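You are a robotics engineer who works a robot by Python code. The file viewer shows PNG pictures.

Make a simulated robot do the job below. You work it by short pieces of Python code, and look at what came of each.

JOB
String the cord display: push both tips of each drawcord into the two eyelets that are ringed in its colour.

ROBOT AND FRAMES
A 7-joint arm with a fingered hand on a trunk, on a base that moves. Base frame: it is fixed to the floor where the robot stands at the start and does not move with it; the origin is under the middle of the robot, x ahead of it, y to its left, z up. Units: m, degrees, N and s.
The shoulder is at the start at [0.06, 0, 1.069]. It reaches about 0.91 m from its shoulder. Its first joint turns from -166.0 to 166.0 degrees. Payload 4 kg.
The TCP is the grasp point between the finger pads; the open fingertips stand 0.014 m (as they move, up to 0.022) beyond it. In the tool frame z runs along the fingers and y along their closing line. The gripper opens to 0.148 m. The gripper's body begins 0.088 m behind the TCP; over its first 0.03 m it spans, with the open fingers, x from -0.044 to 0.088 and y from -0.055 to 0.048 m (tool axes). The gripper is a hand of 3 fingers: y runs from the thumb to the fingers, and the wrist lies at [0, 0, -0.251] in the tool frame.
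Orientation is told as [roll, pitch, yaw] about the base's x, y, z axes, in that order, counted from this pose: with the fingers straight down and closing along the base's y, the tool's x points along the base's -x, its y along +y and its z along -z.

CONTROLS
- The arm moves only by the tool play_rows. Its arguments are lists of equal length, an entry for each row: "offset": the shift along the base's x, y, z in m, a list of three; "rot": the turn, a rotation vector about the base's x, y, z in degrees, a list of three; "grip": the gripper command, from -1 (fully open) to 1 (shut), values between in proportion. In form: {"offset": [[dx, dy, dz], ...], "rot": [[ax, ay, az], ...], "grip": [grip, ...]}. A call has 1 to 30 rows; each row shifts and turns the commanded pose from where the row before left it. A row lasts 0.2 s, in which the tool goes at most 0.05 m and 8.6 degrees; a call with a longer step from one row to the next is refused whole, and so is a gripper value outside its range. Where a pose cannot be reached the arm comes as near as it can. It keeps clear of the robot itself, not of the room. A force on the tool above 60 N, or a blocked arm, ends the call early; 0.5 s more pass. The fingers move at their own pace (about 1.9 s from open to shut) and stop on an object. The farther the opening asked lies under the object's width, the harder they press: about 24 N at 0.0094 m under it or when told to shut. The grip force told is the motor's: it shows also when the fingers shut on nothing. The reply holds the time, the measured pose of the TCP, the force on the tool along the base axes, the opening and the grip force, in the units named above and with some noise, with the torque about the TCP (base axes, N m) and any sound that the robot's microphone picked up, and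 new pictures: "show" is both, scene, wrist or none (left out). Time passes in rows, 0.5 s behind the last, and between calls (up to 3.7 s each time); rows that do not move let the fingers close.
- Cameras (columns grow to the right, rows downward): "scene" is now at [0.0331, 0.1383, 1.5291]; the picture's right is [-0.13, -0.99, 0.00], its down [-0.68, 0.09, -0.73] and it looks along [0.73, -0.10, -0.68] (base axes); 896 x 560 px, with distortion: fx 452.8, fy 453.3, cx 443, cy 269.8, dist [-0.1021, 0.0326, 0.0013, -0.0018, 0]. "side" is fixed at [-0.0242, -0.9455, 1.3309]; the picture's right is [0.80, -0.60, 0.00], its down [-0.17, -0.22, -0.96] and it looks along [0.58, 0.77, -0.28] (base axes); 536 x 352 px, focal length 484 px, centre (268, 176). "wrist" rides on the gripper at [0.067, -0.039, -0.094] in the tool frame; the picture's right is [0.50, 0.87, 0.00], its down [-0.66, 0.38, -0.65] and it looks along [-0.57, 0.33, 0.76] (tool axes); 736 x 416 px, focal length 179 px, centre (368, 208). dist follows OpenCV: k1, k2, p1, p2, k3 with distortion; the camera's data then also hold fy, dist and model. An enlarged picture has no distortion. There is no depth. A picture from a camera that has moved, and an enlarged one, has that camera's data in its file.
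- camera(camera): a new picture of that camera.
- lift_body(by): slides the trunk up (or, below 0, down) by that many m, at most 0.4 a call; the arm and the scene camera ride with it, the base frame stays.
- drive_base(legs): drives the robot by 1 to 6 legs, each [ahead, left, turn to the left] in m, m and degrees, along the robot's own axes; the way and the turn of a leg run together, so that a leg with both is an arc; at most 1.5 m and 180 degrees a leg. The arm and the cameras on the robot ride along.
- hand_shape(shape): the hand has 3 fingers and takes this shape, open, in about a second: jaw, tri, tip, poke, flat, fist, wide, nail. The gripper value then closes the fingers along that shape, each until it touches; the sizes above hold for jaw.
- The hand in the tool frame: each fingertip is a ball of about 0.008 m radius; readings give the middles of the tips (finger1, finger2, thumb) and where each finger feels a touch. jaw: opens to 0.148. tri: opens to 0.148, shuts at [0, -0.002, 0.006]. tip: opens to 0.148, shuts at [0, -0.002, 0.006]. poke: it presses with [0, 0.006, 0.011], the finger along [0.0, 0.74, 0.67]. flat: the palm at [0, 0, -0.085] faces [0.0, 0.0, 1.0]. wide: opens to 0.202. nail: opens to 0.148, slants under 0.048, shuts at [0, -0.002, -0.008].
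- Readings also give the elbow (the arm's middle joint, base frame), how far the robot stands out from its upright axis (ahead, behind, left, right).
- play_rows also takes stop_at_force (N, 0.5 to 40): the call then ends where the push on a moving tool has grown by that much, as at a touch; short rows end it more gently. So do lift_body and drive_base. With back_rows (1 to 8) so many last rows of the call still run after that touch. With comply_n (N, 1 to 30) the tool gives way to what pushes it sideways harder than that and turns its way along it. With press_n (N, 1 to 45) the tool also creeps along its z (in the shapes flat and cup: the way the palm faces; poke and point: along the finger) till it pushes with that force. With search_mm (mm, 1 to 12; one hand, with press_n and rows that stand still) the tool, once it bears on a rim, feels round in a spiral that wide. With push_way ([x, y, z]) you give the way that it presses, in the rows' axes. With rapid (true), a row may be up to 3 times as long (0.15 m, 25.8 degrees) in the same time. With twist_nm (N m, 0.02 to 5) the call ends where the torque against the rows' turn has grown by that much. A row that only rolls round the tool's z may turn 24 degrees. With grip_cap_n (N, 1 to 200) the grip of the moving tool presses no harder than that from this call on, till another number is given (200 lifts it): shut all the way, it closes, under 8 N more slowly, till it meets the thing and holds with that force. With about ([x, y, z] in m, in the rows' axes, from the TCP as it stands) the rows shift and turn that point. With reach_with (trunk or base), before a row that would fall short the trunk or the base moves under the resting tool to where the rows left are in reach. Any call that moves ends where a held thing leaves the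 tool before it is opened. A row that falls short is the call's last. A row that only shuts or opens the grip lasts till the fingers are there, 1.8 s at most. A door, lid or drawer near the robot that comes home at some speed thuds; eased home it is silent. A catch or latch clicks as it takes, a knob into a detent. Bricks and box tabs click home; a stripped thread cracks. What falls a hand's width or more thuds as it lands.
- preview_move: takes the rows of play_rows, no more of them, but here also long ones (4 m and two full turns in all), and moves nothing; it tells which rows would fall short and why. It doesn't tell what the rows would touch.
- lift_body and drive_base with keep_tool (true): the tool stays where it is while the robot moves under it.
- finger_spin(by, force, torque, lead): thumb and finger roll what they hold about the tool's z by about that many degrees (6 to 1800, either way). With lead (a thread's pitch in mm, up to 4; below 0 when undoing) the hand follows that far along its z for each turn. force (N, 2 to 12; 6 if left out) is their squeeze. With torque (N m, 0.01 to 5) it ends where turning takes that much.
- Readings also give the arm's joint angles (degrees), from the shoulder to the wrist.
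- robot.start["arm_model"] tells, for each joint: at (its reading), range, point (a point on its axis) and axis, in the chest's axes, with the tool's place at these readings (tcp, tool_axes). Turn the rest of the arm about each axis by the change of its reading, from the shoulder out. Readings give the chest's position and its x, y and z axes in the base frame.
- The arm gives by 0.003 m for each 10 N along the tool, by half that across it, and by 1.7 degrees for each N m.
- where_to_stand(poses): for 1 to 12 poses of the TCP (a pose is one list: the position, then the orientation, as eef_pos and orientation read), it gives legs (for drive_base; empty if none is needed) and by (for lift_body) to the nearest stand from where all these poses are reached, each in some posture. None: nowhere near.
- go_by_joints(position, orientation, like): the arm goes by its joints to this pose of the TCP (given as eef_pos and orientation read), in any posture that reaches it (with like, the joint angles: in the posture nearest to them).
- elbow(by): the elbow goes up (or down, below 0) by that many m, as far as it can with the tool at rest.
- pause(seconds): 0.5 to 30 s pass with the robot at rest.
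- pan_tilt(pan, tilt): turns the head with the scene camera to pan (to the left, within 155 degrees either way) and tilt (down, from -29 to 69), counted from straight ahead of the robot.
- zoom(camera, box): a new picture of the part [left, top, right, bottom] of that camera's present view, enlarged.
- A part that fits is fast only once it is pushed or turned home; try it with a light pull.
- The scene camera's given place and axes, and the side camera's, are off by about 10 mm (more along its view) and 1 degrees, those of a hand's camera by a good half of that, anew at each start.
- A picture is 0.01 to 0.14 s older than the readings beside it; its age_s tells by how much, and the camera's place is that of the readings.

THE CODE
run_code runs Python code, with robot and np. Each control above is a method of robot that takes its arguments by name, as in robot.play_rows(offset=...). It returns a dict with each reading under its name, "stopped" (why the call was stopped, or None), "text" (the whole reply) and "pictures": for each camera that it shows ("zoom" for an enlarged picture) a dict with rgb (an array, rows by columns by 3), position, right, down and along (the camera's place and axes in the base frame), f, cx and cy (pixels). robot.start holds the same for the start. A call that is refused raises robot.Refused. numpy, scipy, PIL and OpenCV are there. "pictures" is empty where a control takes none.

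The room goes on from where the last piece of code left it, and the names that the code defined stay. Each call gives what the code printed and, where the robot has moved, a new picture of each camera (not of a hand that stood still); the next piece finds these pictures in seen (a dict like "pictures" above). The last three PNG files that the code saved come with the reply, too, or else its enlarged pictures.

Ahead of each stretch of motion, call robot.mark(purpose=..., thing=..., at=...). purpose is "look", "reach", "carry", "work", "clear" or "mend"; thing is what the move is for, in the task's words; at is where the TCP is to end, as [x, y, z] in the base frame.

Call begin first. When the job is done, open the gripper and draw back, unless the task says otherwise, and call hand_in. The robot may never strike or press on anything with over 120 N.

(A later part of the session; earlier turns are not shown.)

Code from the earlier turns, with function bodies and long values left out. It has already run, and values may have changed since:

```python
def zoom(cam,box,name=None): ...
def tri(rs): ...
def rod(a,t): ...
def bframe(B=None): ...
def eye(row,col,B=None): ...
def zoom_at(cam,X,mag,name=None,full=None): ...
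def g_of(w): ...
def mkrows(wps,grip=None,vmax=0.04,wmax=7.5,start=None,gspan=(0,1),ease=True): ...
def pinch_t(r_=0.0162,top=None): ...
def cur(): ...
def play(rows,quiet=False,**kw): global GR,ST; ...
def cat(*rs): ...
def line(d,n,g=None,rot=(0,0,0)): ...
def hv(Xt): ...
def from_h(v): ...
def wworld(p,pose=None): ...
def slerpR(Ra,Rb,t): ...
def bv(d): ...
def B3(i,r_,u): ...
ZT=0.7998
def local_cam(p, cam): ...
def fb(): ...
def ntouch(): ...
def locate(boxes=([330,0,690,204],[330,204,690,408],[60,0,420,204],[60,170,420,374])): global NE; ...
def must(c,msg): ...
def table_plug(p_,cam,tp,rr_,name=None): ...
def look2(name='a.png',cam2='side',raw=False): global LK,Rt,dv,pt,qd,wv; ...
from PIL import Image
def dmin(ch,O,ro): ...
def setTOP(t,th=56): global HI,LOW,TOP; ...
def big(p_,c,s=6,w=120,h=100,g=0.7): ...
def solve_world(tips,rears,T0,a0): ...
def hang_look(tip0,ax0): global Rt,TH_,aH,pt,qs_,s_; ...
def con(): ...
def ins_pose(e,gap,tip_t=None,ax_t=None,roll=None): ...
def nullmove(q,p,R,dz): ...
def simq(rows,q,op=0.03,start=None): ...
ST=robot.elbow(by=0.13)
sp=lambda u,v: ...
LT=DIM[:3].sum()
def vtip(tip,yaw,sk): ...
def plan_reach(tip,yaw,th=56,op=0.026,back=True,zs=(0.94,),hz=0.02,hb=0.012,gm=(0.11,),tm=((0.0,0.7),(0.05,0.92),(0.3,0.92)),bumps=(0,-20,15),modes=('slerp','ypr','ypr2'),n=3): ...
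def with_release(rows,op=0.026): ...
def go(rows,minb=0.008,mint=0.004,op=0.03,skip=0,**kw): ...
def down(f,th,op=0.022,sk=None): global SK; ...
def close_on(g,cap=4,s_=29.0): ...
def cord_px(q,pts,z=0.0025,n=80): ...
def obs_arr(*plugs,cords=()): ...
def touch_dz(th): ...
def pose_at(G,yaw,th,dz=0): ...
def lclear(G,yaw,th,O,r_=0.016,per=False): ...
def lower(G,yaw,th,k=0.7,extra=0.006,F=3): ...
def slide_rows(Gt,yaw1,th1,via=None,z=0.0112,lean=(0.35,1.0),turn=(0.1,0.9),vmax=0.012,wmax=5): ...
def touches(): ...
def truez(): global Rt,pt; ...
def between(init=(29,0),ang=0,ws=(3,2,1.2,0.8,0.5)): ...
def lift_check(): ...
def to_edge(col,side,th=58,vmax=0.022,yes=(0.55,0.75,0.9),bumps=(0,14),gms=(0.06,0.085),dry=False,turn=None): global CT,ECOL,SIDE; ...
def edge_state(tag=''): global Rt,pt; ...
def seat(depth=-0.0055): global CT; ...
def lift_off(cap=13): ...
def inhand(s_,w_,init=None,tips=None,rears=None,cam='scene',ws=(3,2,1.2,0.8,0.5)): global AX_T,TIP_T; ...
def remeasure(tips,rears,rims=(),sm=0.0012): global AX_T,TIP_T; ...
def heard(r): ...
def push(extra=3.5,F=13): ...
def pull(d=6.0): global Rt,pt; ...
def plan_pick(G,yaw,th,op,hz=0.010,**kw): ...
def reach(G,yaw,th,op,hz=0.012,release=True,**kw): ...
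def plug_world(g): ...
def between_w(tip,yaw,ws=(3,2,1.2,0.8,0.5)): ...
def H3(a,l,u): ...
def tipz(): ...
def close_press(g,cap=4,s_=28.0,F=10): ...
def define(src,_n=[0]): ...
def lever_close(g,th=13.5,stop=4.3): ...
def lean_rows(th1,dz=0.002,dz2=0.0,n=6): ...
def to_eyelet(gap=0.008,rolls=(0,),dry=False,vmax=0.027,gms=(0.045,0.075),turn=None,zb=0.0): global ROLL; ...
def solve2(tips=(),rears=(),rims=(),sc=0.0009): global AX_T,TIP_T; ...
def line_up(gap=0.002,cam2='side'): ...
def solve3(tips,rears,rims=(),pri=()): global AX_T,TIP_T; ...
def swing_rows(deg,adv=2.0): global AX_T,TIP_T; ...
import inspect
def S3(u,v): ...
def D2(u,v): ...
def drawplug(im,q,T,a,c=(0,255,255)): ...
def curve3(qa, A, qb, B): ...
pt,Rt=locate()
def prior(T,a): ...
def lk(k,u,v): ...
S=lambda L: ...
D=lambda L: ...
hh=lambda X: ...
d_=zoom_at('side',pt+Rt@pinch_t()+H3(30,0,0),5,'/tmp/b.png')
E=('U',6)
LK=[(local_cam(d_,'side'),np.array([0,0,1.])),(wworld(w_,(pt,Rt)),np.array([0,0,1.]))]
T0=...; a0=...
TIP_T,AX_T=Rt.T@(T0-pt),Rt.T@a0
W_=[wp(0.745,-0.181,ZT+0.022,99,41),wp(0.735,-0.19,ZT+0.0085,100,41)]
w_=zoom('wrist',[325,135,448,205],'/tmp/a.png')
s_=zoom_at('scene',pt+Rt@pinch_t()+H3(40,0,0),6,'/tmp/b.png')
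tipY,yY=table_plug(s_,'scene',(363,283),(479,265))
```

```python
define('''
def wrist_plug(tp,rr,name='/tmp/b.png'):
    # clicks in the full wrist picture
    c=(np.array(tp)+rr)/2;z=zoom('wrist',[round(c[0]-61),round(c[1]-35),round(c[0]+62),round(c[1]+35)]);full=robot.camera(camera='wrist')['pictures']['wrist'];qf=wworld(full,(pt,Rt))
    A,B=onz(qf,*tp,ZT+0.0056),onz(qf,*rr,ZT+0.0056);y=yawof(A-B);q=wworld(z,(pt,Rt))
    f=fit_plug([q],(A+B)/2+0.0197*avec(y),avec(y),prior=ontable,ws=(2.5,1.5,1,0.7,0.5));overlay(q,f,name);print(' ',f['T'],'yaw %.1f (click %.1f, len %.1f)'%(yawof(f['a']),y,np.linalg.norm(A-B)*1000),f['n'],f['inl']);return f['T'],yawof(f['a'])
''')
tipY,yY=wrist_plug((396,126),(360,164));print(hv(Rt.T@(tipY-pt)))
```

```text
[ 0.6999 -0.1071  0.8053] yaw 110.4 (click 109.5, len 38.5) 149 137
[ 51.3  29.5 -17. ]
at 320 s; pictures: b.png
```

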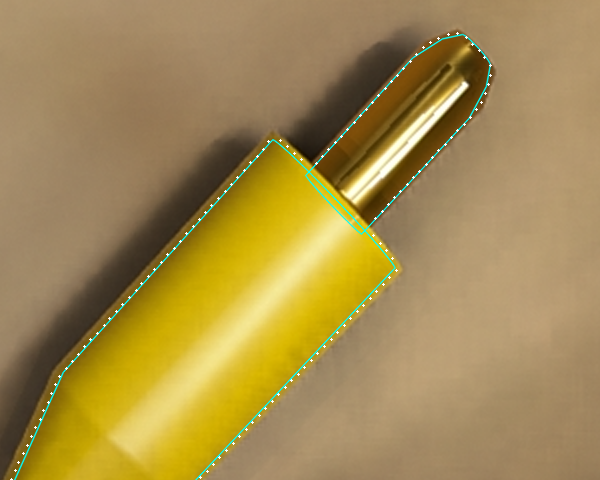

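```python
upright(tipY,yY,up=0.001,z=0.021,s=0.029);g=fit_below(tipY,yY,ws=(2,1.2,0.8,0.5));Image.open('/tmp/a.png').save('/tmp/b.png')
T_=pt+Rt@g['T'];must(np.linalg.norm(T_[:2]-tipY[:2])<0.003 and g['n']>45,'fit');lever_close(g)
```

```text
rows 5 clear board 0.099 table 0.011 ik True min|q6| 57 end [-8, 47, -31, 96, -139, -57, 87]
t 321.6 tcp [0.7075, -0.1283, 0.8294] F [0.1, -0.3, 0.6] grip 0.0189 0.0 q [-9, 47, -32, 97, -139, -57, 87]
  true z of tips [27.8, 21.7, 20.4] contacts [] cmd-true [ 0.2  0.3 -0.5]
tip [ 29.2   0.7 -15.9] at 27 [  2.2   0.5 -15.9] yaw 0.3 pitch 0.0 105 99 
  shift [-0.5 -0.2 -5.7] turn 0.3 height 21.2
t 323.3 tcp [0.7078, -0.1297, 0.8167] F [-0.5, 1.0, 4.6] grip 0.018 4.2 q [-8, 49, -31, 96, -138, -56, 86]
  centres [[24.6, 0.7, 5.7], [1.8, -11.6, 1.0], [0.3, 14.3, 0.7]] contacts [[23.3, 0.4, -1.1], [1.7, -4.8, 1.9], [-0.9, 7.9, -2.4]]
  true z of tips [14.4, 9.8, 9.4] contacts [7.6, 10.6, 6.3] cmd-true [-0.6  0.9 -2.2]
at 323 s; pictures: scene, wrist, side, b.png, a.png
```

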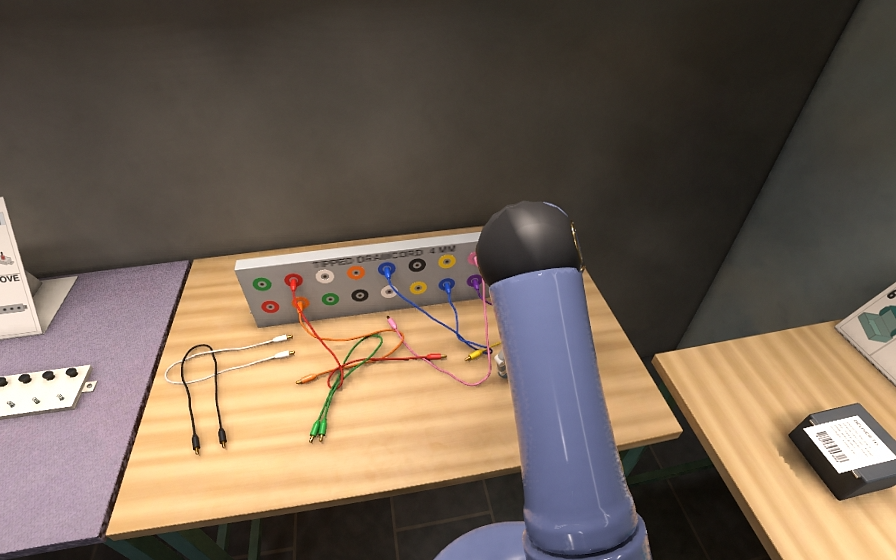

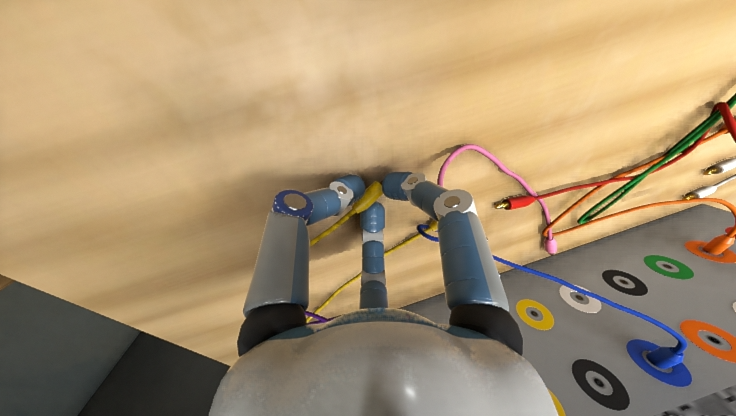

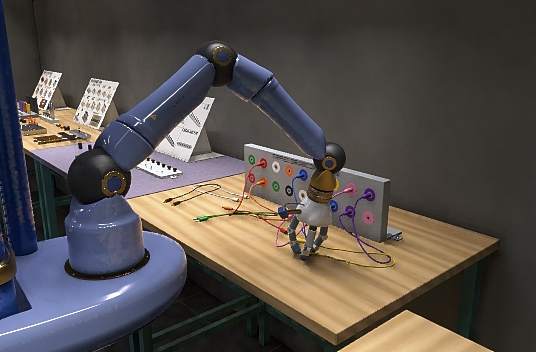

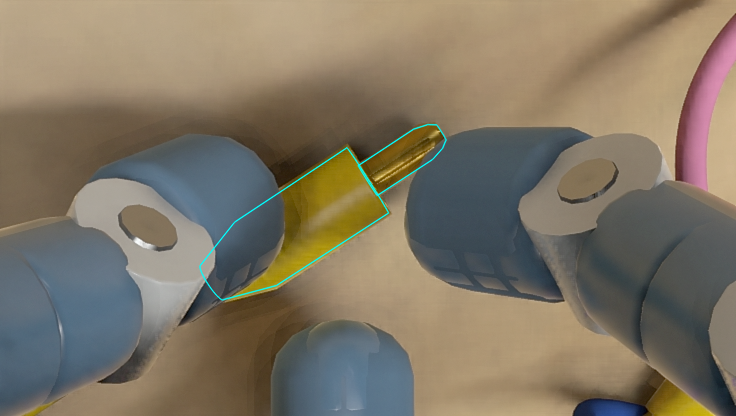

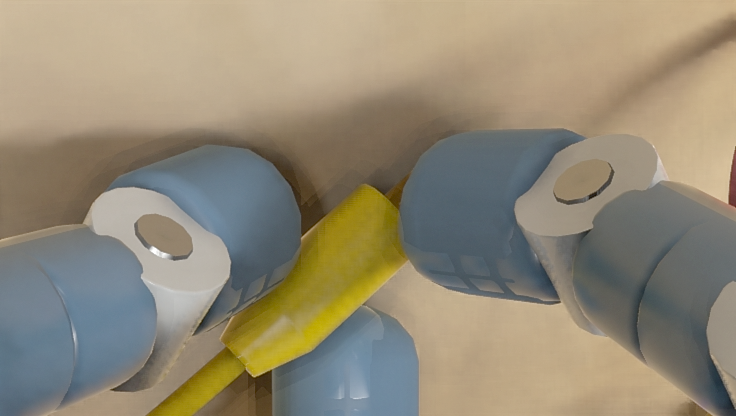

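```python
define('''
def lean_up(th=50,dyaw=0,n=6):
    global TIP_T,AX_T
    robot.mark(purpose='carry',thing=COL+' drawcord tip',at=(cur()[0]+[0,0,0.004]).tolist())
    p,R=cur();y=ypr(R)[0];th0=np.degrees(np.arccos(-R[2,2]));c=pinch_t(0.0144);G_=p+R@c;w=[]
    for s in np.linspace(0,1,n+1)[1:]:
        Rw=toolR(y+dyaw*sm(s,0.25,1.0),th0+(th-th0)*s,TOP);w.append((G_+[0,0,0.002*min(1,s*2.5)+0.002*sm(s,0.7,1)]-Rw@c,Rw))
    go(mkrows(w,vmax=0.01,wmax=7),minb=0.003,mint=-0.006,op=0.012);setTH(th);con();must(ntouch()>=2,'lost');truez();wz('/tmp/a.png')
    TIP_T=pinch_t()+from_h([29.2,0,2.4])/1000;AX_T=from_h([1,0,0.07]);AX_T/=np.linalg.norm(AX_T)
''')
lean_up()
W_=[wp(0.712,-0.135,0.84,100,50),wp(0.73,-0.125,0.895,70,50),wp(0.77,-0.08,0.93,35,50),wp(0.825,-0.035,0.93,10,48)]
rows=carry_by(W_,dry=True)
```

```text
rows 7 clear board 0.110 table -0.003 ik True min|q6| 60 end [15, 68, -19, 67, -133, -94, 83]
t 325.2 tcp [0.7093, -0.1333, 0.8217] F [0.4, 0.3, 0.1] grip 0.015 2.7 q [14, 68, -20, 67, -132, -95, 83]
  centres [[11.2, -1.3, 15.9], [0.3, -10.4, 0.8], [-0.2, 13.0, 1.1]] contacts [[0.7, -4.2, 1.3], [0.1, 6.8, 0.9]]
  true z of tips [26.7, 11.6, 12.1] contacts [12.1, 11.7] cmd-true [-0.5  0.9 -0.8]
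  rows 16 board 0.014 table 0.014 ik True q6 10 margin 20 step 12 [-17.  34. -17. 108. -43. -10. 109.]
  tip gap [214 208 201 192 183 174 164 152 140 127 113  96  77  54  25  12]
at 325 s; pictures: scene, wrist, side, a.png
```

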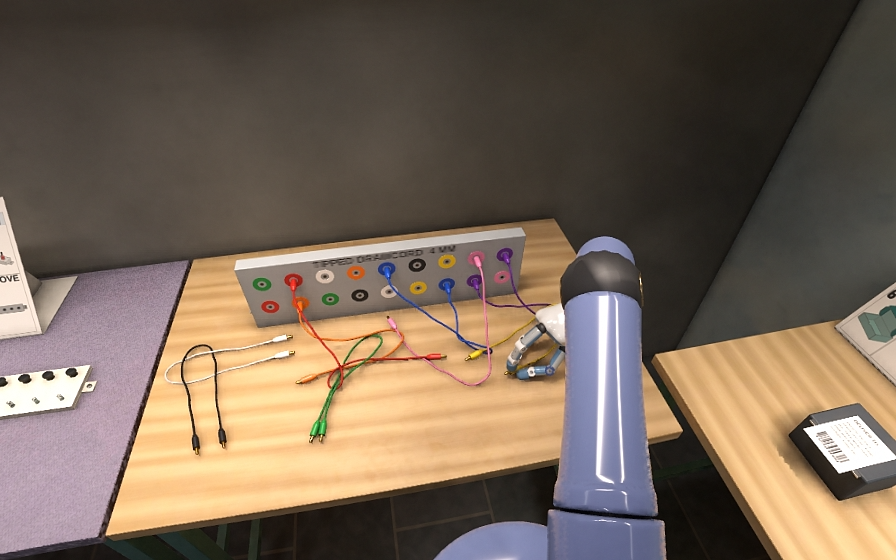

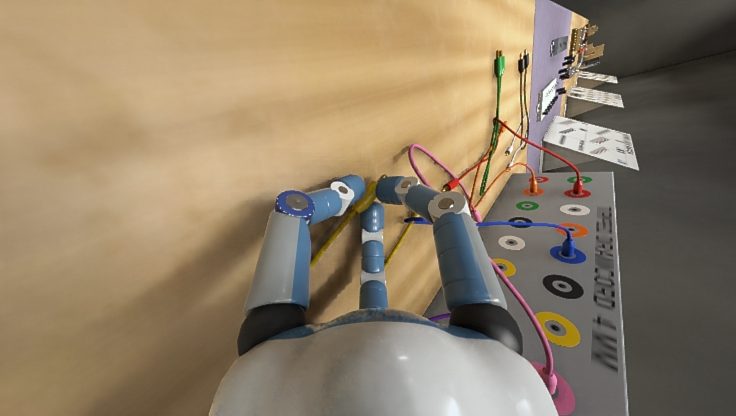

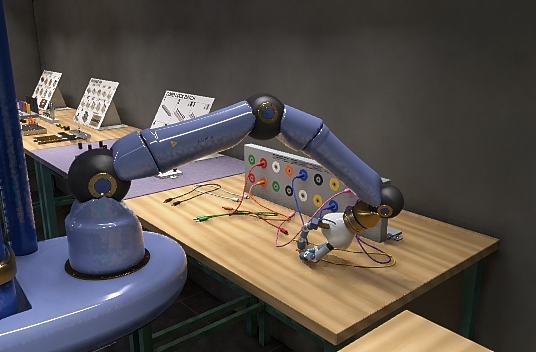

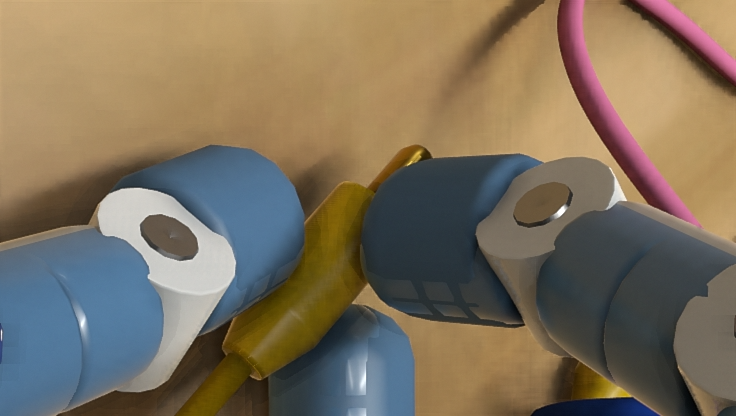

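```python
for rl in (-20,-12,12,20):rows=carry_by(W_,roll=rl,dry=True)
```

```text
rows 18 board 0.014 table 0.014 ik True q6 20 margin 20 step 12 [  2.  34.  -3. 108. -68. -22. 137.]
  tip gap [214 208 202 194 185 176 167 156 145 133 119 104  85  66  50  34  19  12]
  rows 17 board 0.014 table 0.014 ik True q6 16 margin 20 step 12 [ -3.  33.  -5. 108. -60. -16. 127.]
  tip gap [214 208 202 194 185 176 167 156 145 133 120 105  87  68  48  24  12]
  rows 17 board 0.014 table 0.014 ik True q6 7 margin 20 step 12 [-35.  38. -34. 108. -27.  -7.  95.]
  tip gap [214 208 202 194 185 176 167 156 145 132 119 104  87  68  47  23  12]
  rows 18 board 0.014 table 0.014 ik True q6 5 margin 20 step 12 [-45.  43. -44. 107. -20.  -5.  91.]
  tip gap [214 208 202 194 185 176 167 156 145 132 119 103  85  66  49  34  19  12]
at 325 s; pictures: none, as the robot has not moved
```

```python
WB=[320,150,443,220];carry_by(W_,roll=-12,grip_cap_n=9);must(ntouch()>=2,'lost')
```

```text
rows 17 clear board 0.014 table 0.014 ik True min|q6| 16 end [-3, 33, -5, 108, -60, -16, 127]
t 329.1 tcp [0.8695, -0.0263, 0.9342] F [-0.8, 0.3, -0.5] grip 0.0134 5.4 q [-1, 33, -3, 108, -60, -14, 126]
  centres [[10.0, 1.2, 14.7], [1.7, -10.7, 0.5], [-0.2, 13.0, 1.1]] contacts [[14.6, -0.6, 7.2], [0.7, -5.3, 1.3], [1.1, 6.4, 0.5]]
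hole - tip [12.2  2.4 -1.6] axis [ 1.     -0.004   0.0003] cmd-true [ 0.2  2.3 -1.6]
at 329 s; pictures: scene, wrist, side, a.png
```

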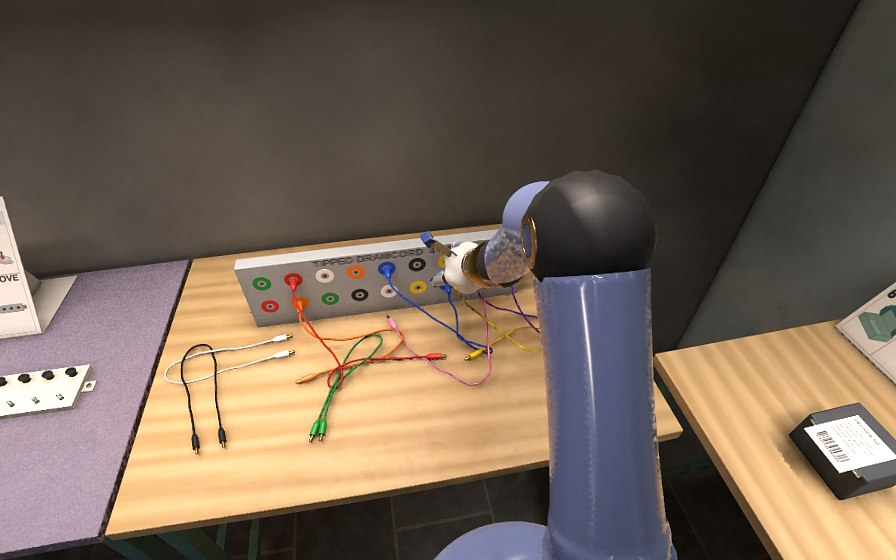

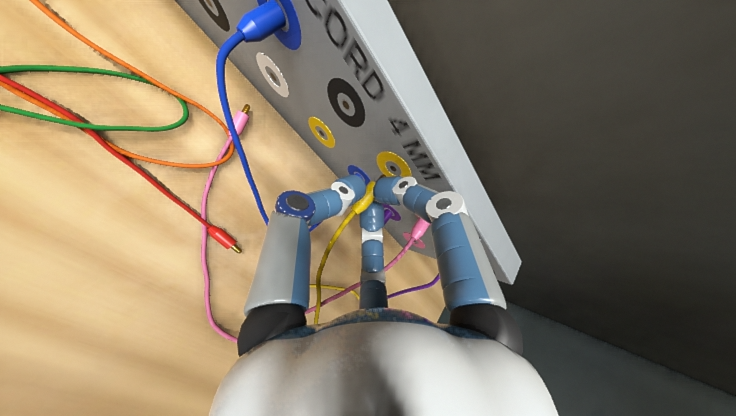

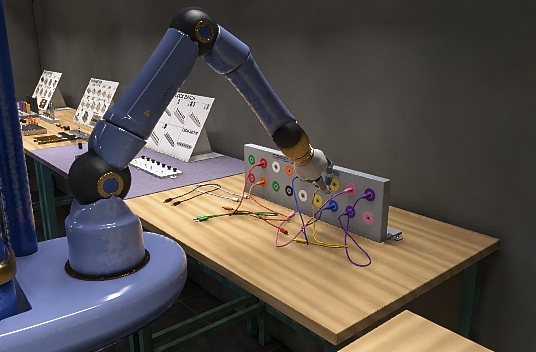

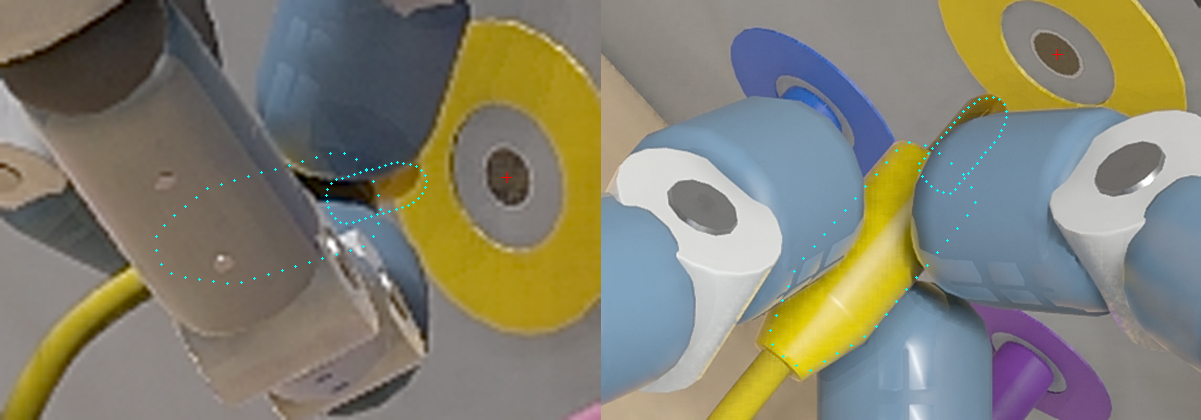

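```python
remeasure2([(0,422,178),(1,996,100)],[(1,778,358)]);line_up(0.0018)
```

```text
tip [28.8  0.7  2.9] out 28.1 axis [0.6365 0.3449 0.6898] off z 46.4 yaw 1.1 pitch 6.4 sd [0.33 0.29 0.48 0.06 0.02] res 1.8
  hole-tip [12.5  3.  -2.3] axis [ 0.9989 -0.0145  0.0448]
t 330.4 tcp [0.8825, -0.0277, 0.9331] F [0.5, -0.1, 0.3] grip 0.0135 5.8 q [8, 35, 9, 104, -78, -7, 142]
  centres [[10.0, 1.2, 14.7], [1.7, -10.7, 0.5], [-0.2, 13.0, 1.1]] contacts [[13.9, 0.3, 6.9], [0.7, -4.6, 1.7], [1.0, 6.0, 1.0]]
hole - tip [ 0.9 -0.6  1. ] axis [1.     0.0025 0.0011] cmd-true [-0.7  1.8 -0.6]
at 330 s; pictures: scene, wrist, side, a.png
```

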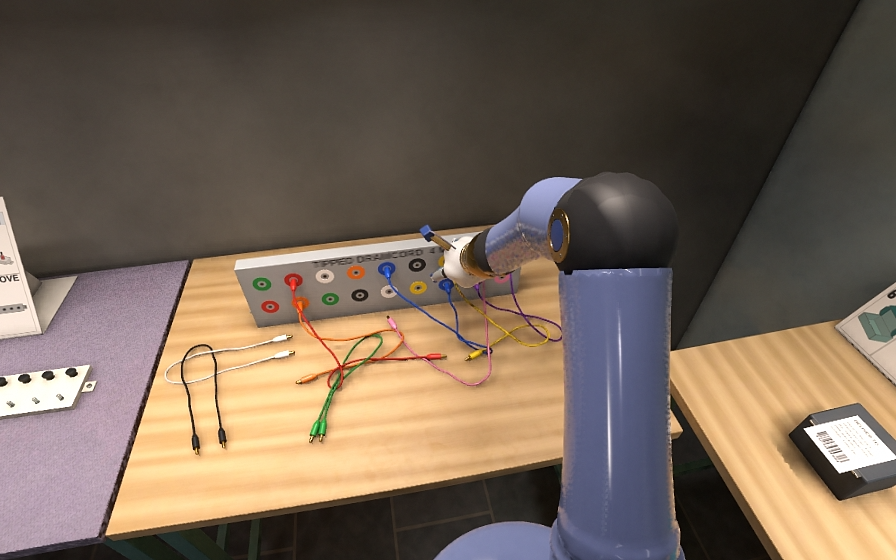

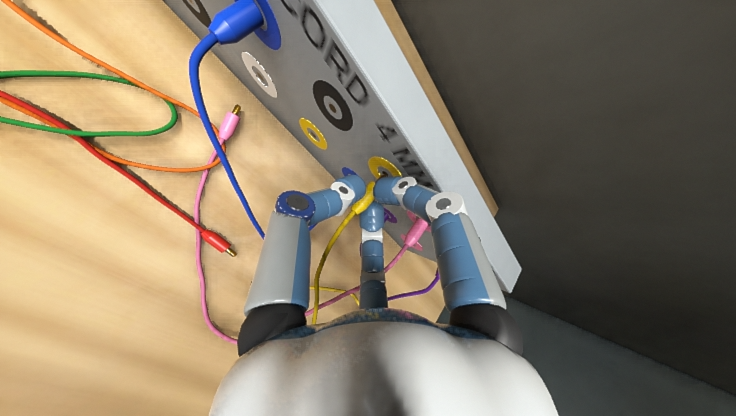

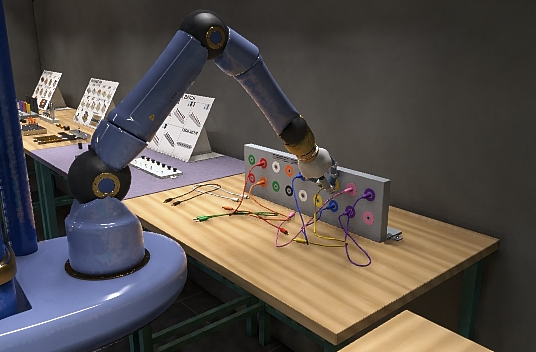

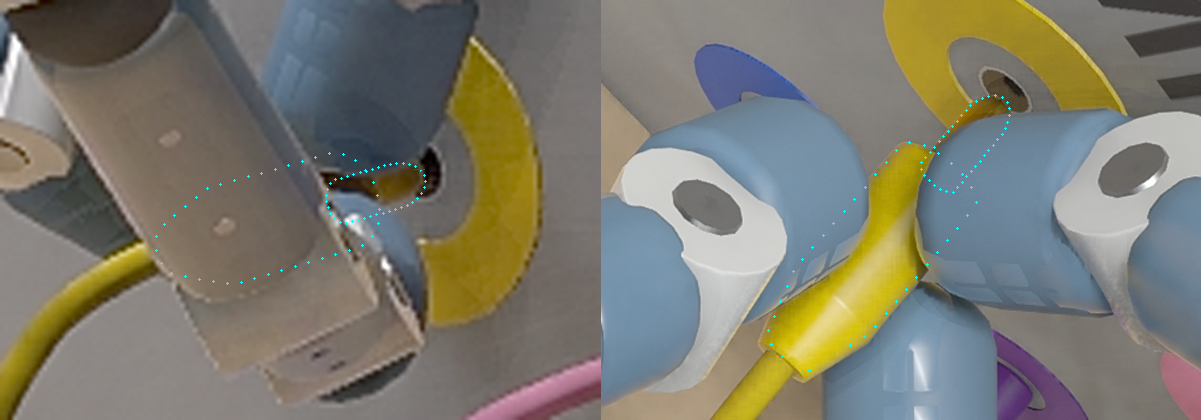

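```python
start_in(6.0)
```

```text
t 331.8 tcp [0.8894, -0.029, 0.934] F [-3.0, 0.4, -1.0] grip 0.0137 7.6 q [10, 36, 12, 102, -86, -5, 148]
  centres [[8.5, 0.6, 14.9], [-0.4, -10.4, 0.1], [-0.2, 13.0, 1.1]] contacts [[14.3, -0.2, 7.0], [0.1, -4.9, 0.1], [0.8, 7.0, 0.5]]
  force [-3.  -0.6 -1. ] []
hole - tip [-5.6 -0.3  0.2] axis [1.     0.0023 0.0012] cmd-true [ 0.4  1.4 -0.6]
at 332 s; pictures: scene, wrist, side, a.png
```

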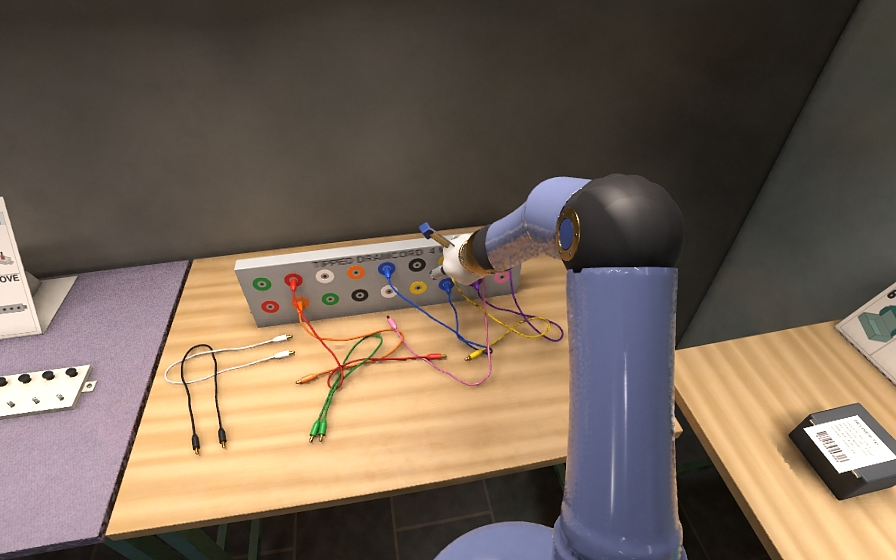

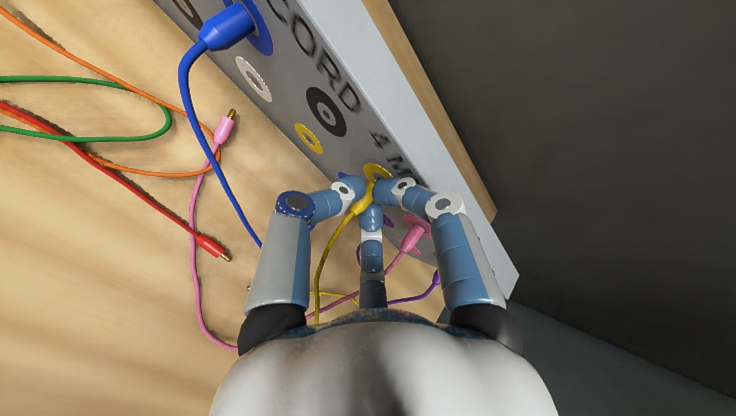

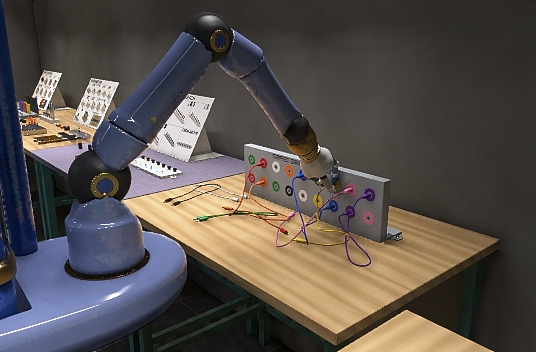

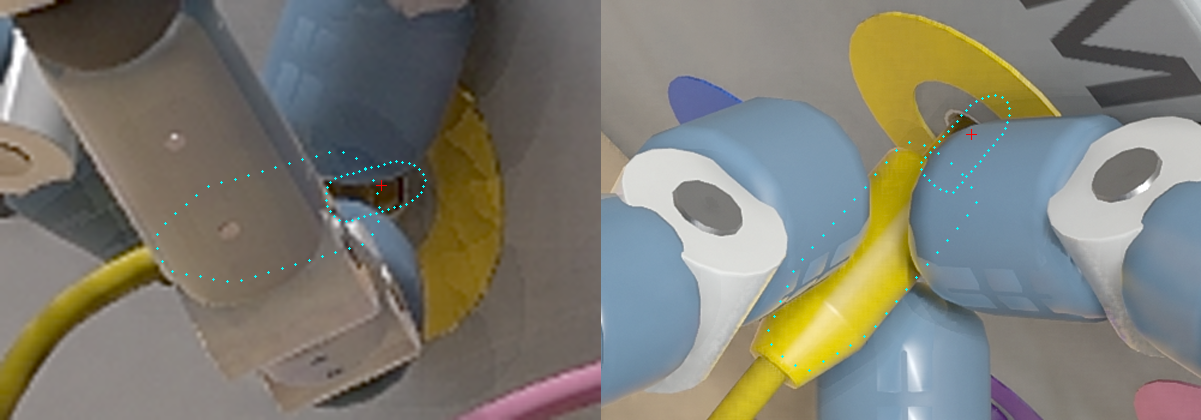

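```python
play(line(B3(1.5,0,0),1),stop_at_force=4);pt,Rt=locate();print(bv(eye(*E)-pt-Rt@TIP_T));regrip2(5.7,dry=True);regrip2(5.7)
```

```text
t 332.5 tcp [0.8898, -0.027, 0.9344] F [-5.9, -0.1, -1.0] grip 0.0138 9.2 q [10, 36, 12, 102, -87, -5, 149]
[-6.5 -0.5 -0. ]
  rows 6 clear board -0.008 table 0.096 ik True min|q6| 9 end [-24, 45, -27, 117, -12, -51, 98]
[-0.008  -0.0012  0.0032  0.0056  0.0056  0.0056]
  rows 6 clear board -0.008 table 0.096 ik True min|q6| 9 end [-24, 45, -27, 117, -12, -51, 98]
Traceback (most recent call last):
  File "code278", line 1, in <module>
    play(line(B3(1.5,0,0),1),stop_at_force=4);pt,Rt=locate();print(bv(eye(*E)-pt-Rt@TIP_T));regrip2(5.7,dry=True);regrip2(5.7)
                                                                                                                  ~~~~~~~^^^^^
  File "code135", line 10, in go
    r=play(rows,**kw);must(not r['stopped'],'stopped');return r
  File "code18", line 13, in play
    r=robot.play_rows(**part,**kw);ST=r;GR=part['grip'][-1]
Refused: row 3 steps farther than a row can; nothing moved
at 332 s; pictures: scene, wrist, side, 1458_zoom.png, 1459_zoom.png, 1460_zoom.png
```

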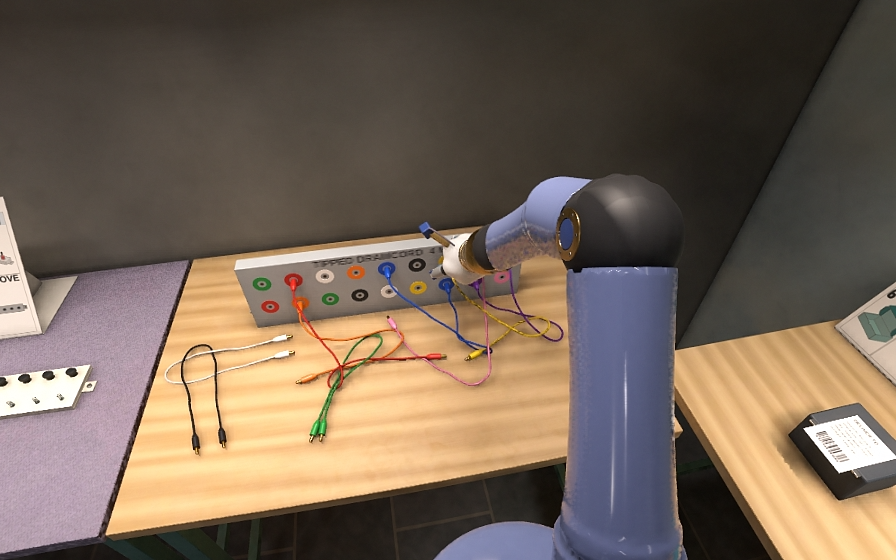

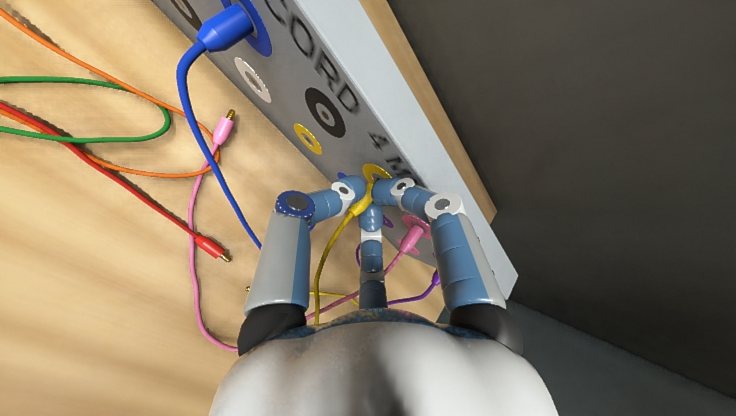

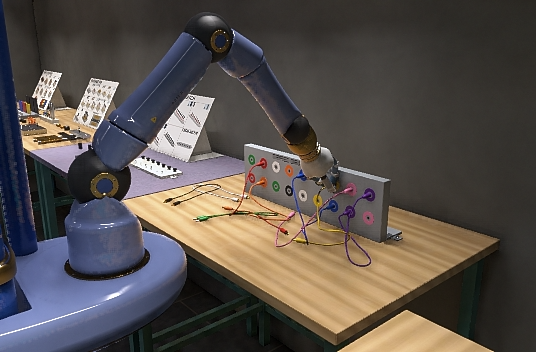

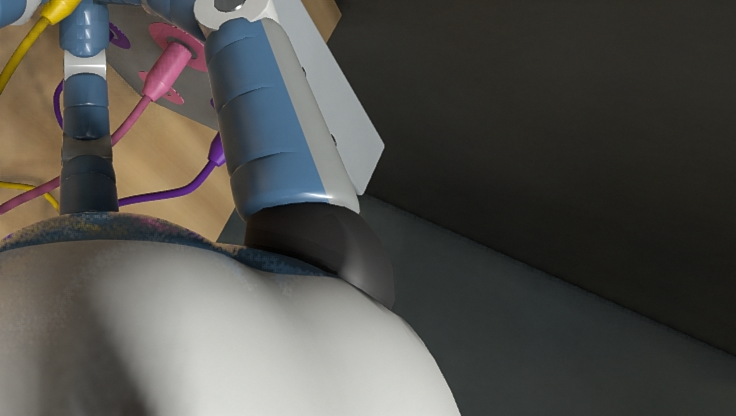

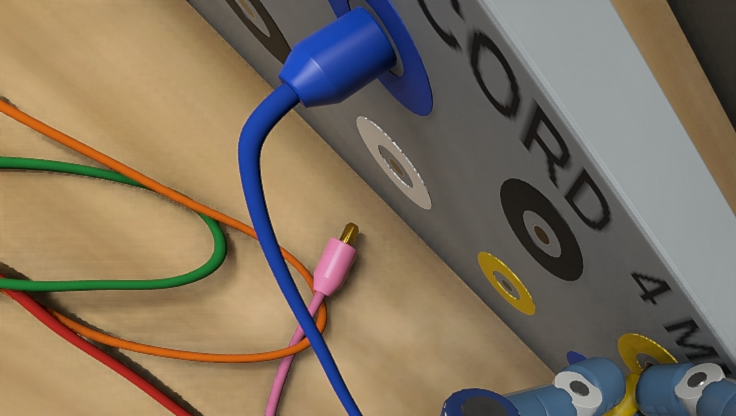

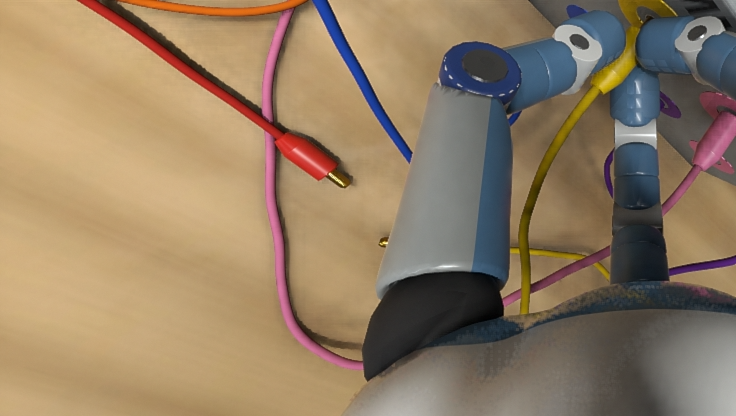

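```python
src=inspect.getsource(regrip2).replace("for t,t2 in((0.08,0.0),(0.4,0.35),(0.75,0.75),(1,1)):","for t,t2 in((0.06,0.0),(0.26,0.22),(0.54,0.53),(0.8,0.8),(1,1)):").replace("range(4)","range(5)").replace("[g_of(op)]*4","[g_of(op)]*5").replace("G0=p+R@c;G1=p+(p2-pt)+dR@R@c","ld=max(0,(p-pt)@n);G0=p+R@c-n*ld*0.7;G1=p+(p2-pt)+dR@R@c-n*ld");define(src)
regrip2(5.7)
```

```text
rows 7 clear board -0.008 table 0.096 ik True min|q6| 8 end [-24, 45, -27, 117, -12, -51, 98]
t 335.8 tcp [0.8811, -0.028, 0.9252] F [-1.7, 0.5, 2.8] grip 0.0148 12.7 q [-19, 44, -22, 117, -11, -50, 93]
  centres [[8.2, -0.1, 14.9], [0.7, -10.8, 3.9], [0.6, 12.0, 1.2]] contacts [[12.4, 0.9, 7.3], [0.6, -5.2, 3.0], [1.1, 6.7, 1.9]]
  force [-0.6  0.2  2.2]
hole - tip [-5.4 -1.9 -0.4] axis [0.9991 0.0003 0.0435] cmd-true [ 0.3 -0.7 -0.8]
at 336 s; pictures: scene, wrist, side, a.png
```

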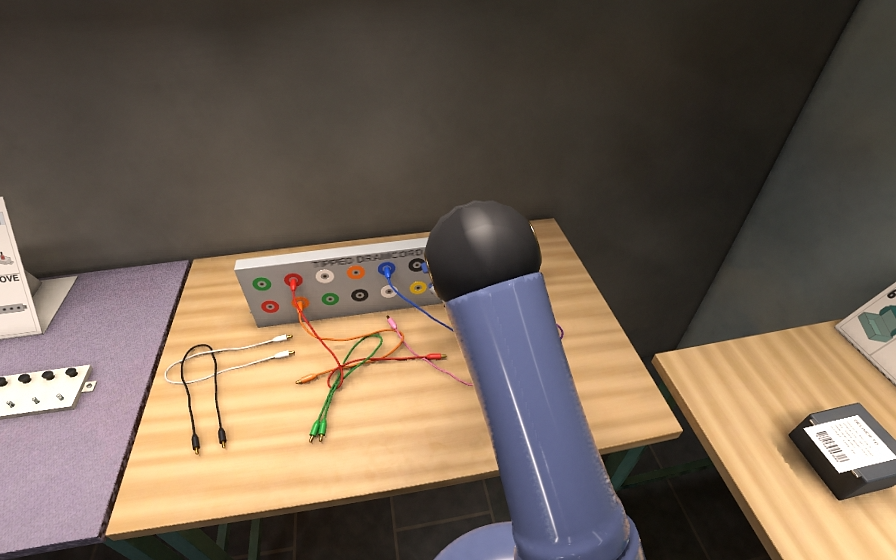

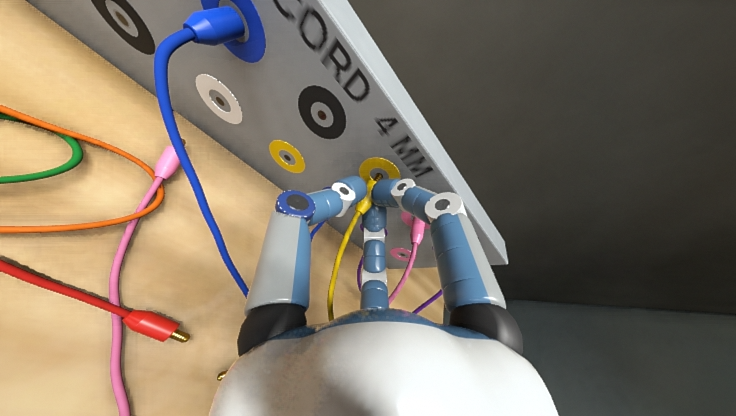

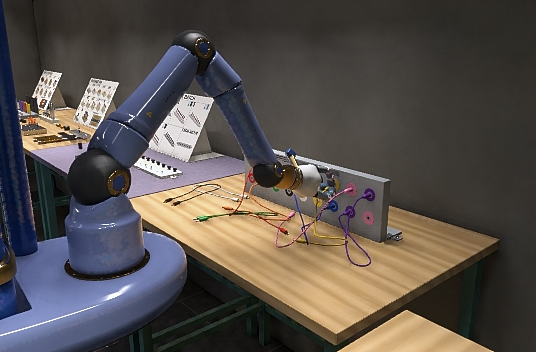

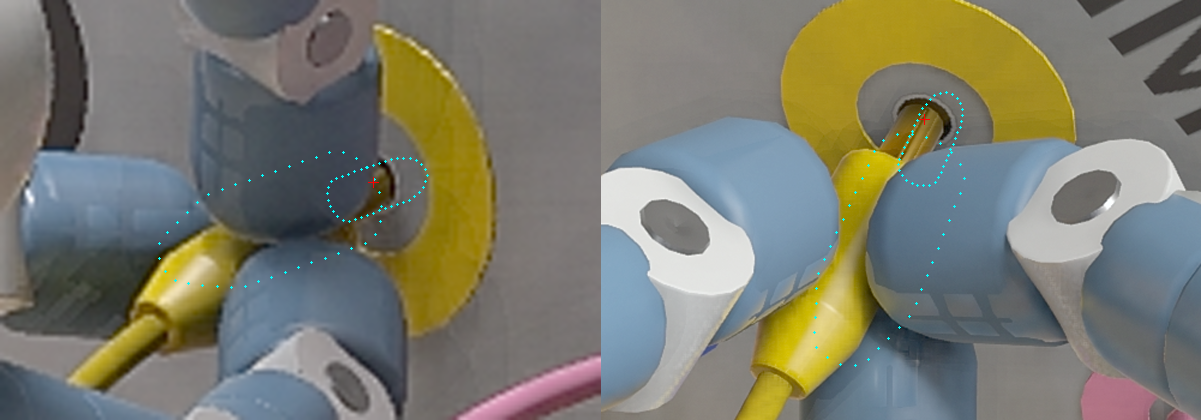

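```python
rear,e=tri([lk(0,150,319),lk(1,778,380)]);a0=eye(*E)-rear;L=np.linalg.norm(a0);a0/=L;print(bv(rear-eye(*E)),e,'depth %.1f'%((LT-L)*1000),bv(a0)/1000)
print([bv(pt+Rt@np.array(x)-eye(*E)) for x in ST['fingertips']],bv(pt+Rt@np.array([0,0,0.006])-eye(*E)),[bv(pt+Rt@x-eye(*E)) for x in touches()])
Image.fromarray(np.zeros((8,8,3),'uint8')).save('/tmp/a.png')
```

```text
[-37.1   0.6  -8.3] [np.float64(0.00010833037846470131), np.float64(0.00010833037846499144)] depth 1.4 [ 0.9757 -0.0167  0.2186]
[array([-22.9,   4. ,   8.2]), array([-26.4,  11.7,  -6.7]), array([-25.4, -11.1,  -4.3])] [-22.6   1.9  -0.9] [array([-16.4,   1.9,   2.8]), array([-26.1,   6. ,  -6.3]), array([-25.2,  -5.8,  -4.7])]
at 336 s; pictures: a.png
```

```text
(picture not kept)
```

```python
T0=eye(*E)+a0*0.0014;TIP_T,AX_T=Rt.T@(T0-pt),Rt.T@a0;p,R=cur();n_=bframe()[0];k=np.cross(a0,n_);dR=rod(k/np.linalg.norm(k),np.arccos(a0@n_)*0.9)
robot.mark(purpose='mend',thing='yellow drawcord tip, straight into its eyelet',at=(p+B3(6,0,5)).tolist())
Tc=p+R@TIP_T;w=[]
for s in (0.33,0.66,1):
    Rw=slerpR(R,dR@R,s);w.append((Tc+B3(1.2*s,0,0)-Rw@TIP_T,Rw))
r=play(mkrows(w,wmax=4.5,vmax=0.004),grip_cap_n=11,stop_at_force=5);con();print(fb());must(ntouch()>=2,'lost');look2('/tmp/b.png')
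r=play(line(B3(6,0,0),3),stop_at_force=4.5);con();print(fb());look2('/tmp/a.png')
```

```text
t 337.0 tcp [0.8851, -0.0266, 0.9312] F [-1.3, 0.2, 2.2] grip 0.0152 10.5 q [-17, 37, -18, 113, -20, -30, 99]
  centres [[6.9, -0.1, 13.3], [1.1, -10.2, 2.1], [0.6, 12.0, 1.2]] contacts [[11.0, 1.7, 6.4], [0.2, -4.7, 2.7], [-0.7, 7.9, 1.4]]
[-1.3 -0.3  2.2]
hole - tip [-2.7  0.7 -1.1] axis [ 0.9998 -0.0014  0.0177] cmd-true [ 0.3  0.  -1.7]
t 338.3 tcp [0.8876, -0.0257, 0.9336] F [-1.5, -1.0, 3.2] grip 0.015 11.0 q [-16, 38, -18, 112, -20, -29, 99] stopped in row 3: the force on the tool changed by as much as was asked; the commanded pose now lies on the ro
cmd [ 0.888  -0.0257  0.9315]
  centres [[6.9, -0.1, 13.3], [1.1, -10.2, 2.1], [0.6, 12.0, 1.2]] contacts [[11.6, 1.1, 6.0], [0.3, -4.8, 1.6], [-0.6, 8.1, 0.7]]
[-1.6  0.9  3.2]
hole - tip [-6.1  0.7 -1.2] axis [ 0.9998 -0.0003  0.0187] cmd-true [-0.2 -0.2 -0.6]
at 338 s; pictures: scene, wrist, side, b.png, a.png
```

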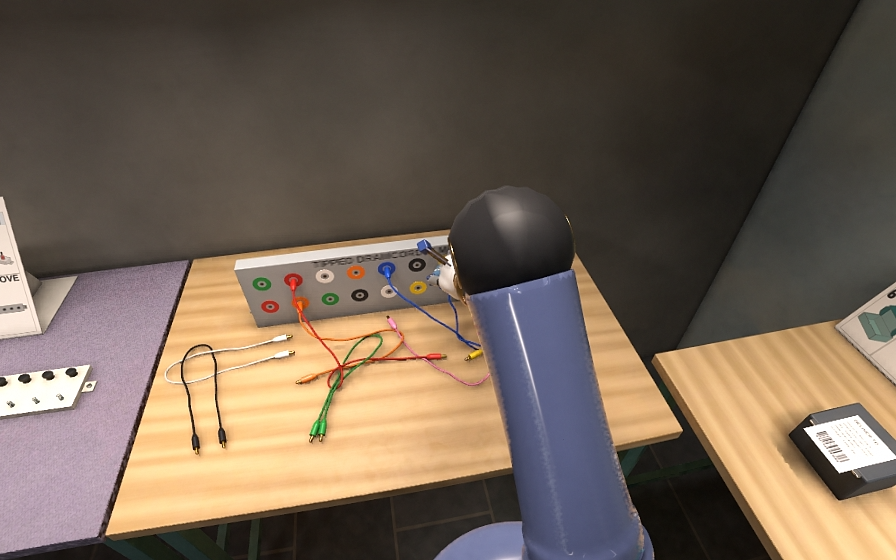

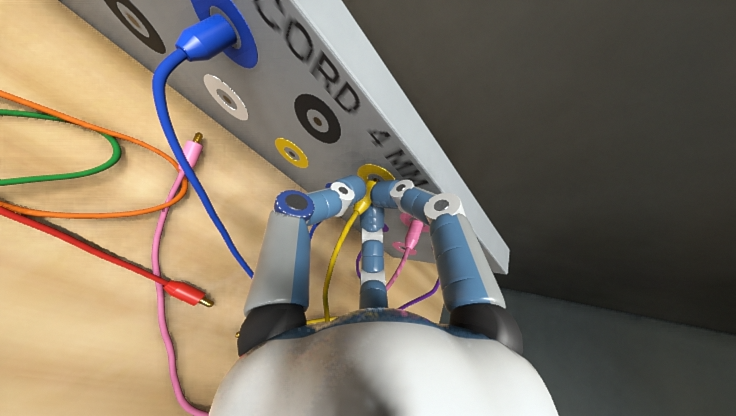

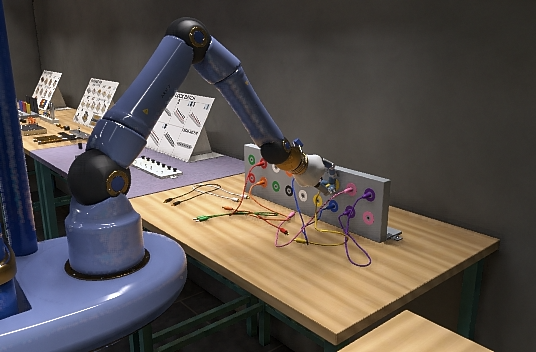

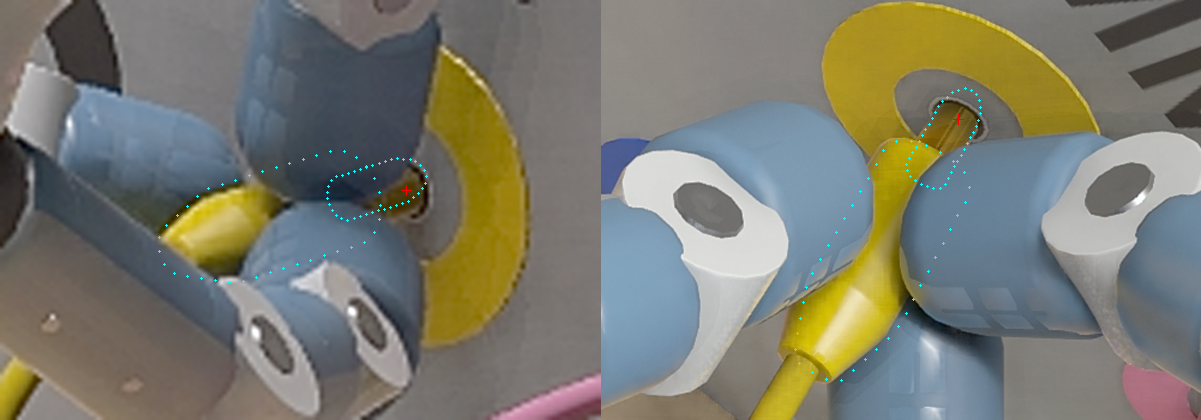

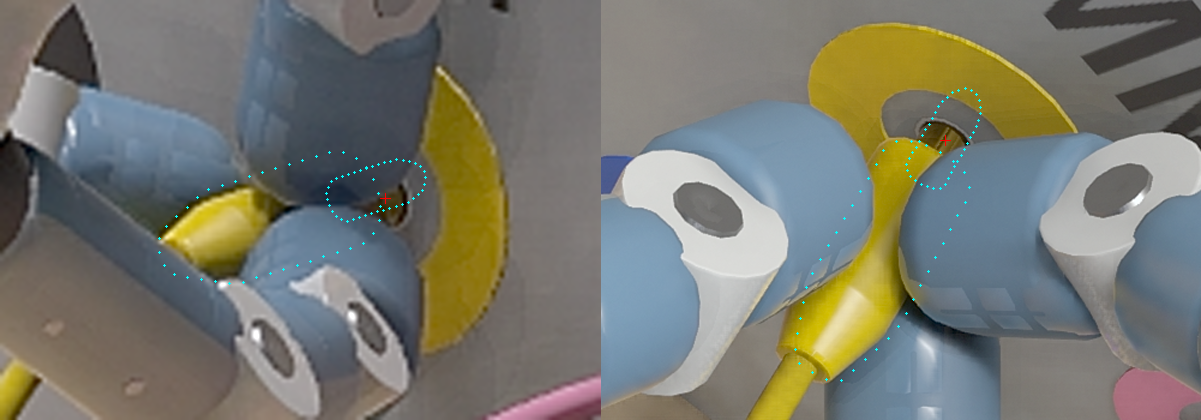

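```python
r=play(cat(line(B3(1,0,0),1,g_of(0.0075)),line(B3(4.0,0,0),2,g_of(0.0075))),stop_at_force=5.5);con();print(fb(),heard(r));look2('/tmp/a.png')
```

```text
t 339.5 tcp [0.8895, -0.0267, 0.9318] F [-1.1, -2.3, 2.6] grip 0.0155 10.7 q [-16, 38, -18, 112, -20, -29, 99] stopped in row 3: the force on the tool changed by as much as was asked; the commanded pose now lies on the ro
cmd [ 0.8893 -0.0257  0.9316]
  centres [[6.9, -0.1, 13.3], [1.1, -9.6, 2.1], [-0.2, 13.1, 0.9]] contacts [[11.1, 1.9, 5.6], [0.4, -4.5, 2.6], [-0.5, 6.1, 1.0]]
[-1.2  2.2  2.6] []
hole - tip [-6.9  0.7 -1.5] axis [ 0.9998 -0.0015  0.0182] cmd-true [ 0.2 -0.2 -0.8]
at 340 s; pictures: scene, wrist, side, a.png
```

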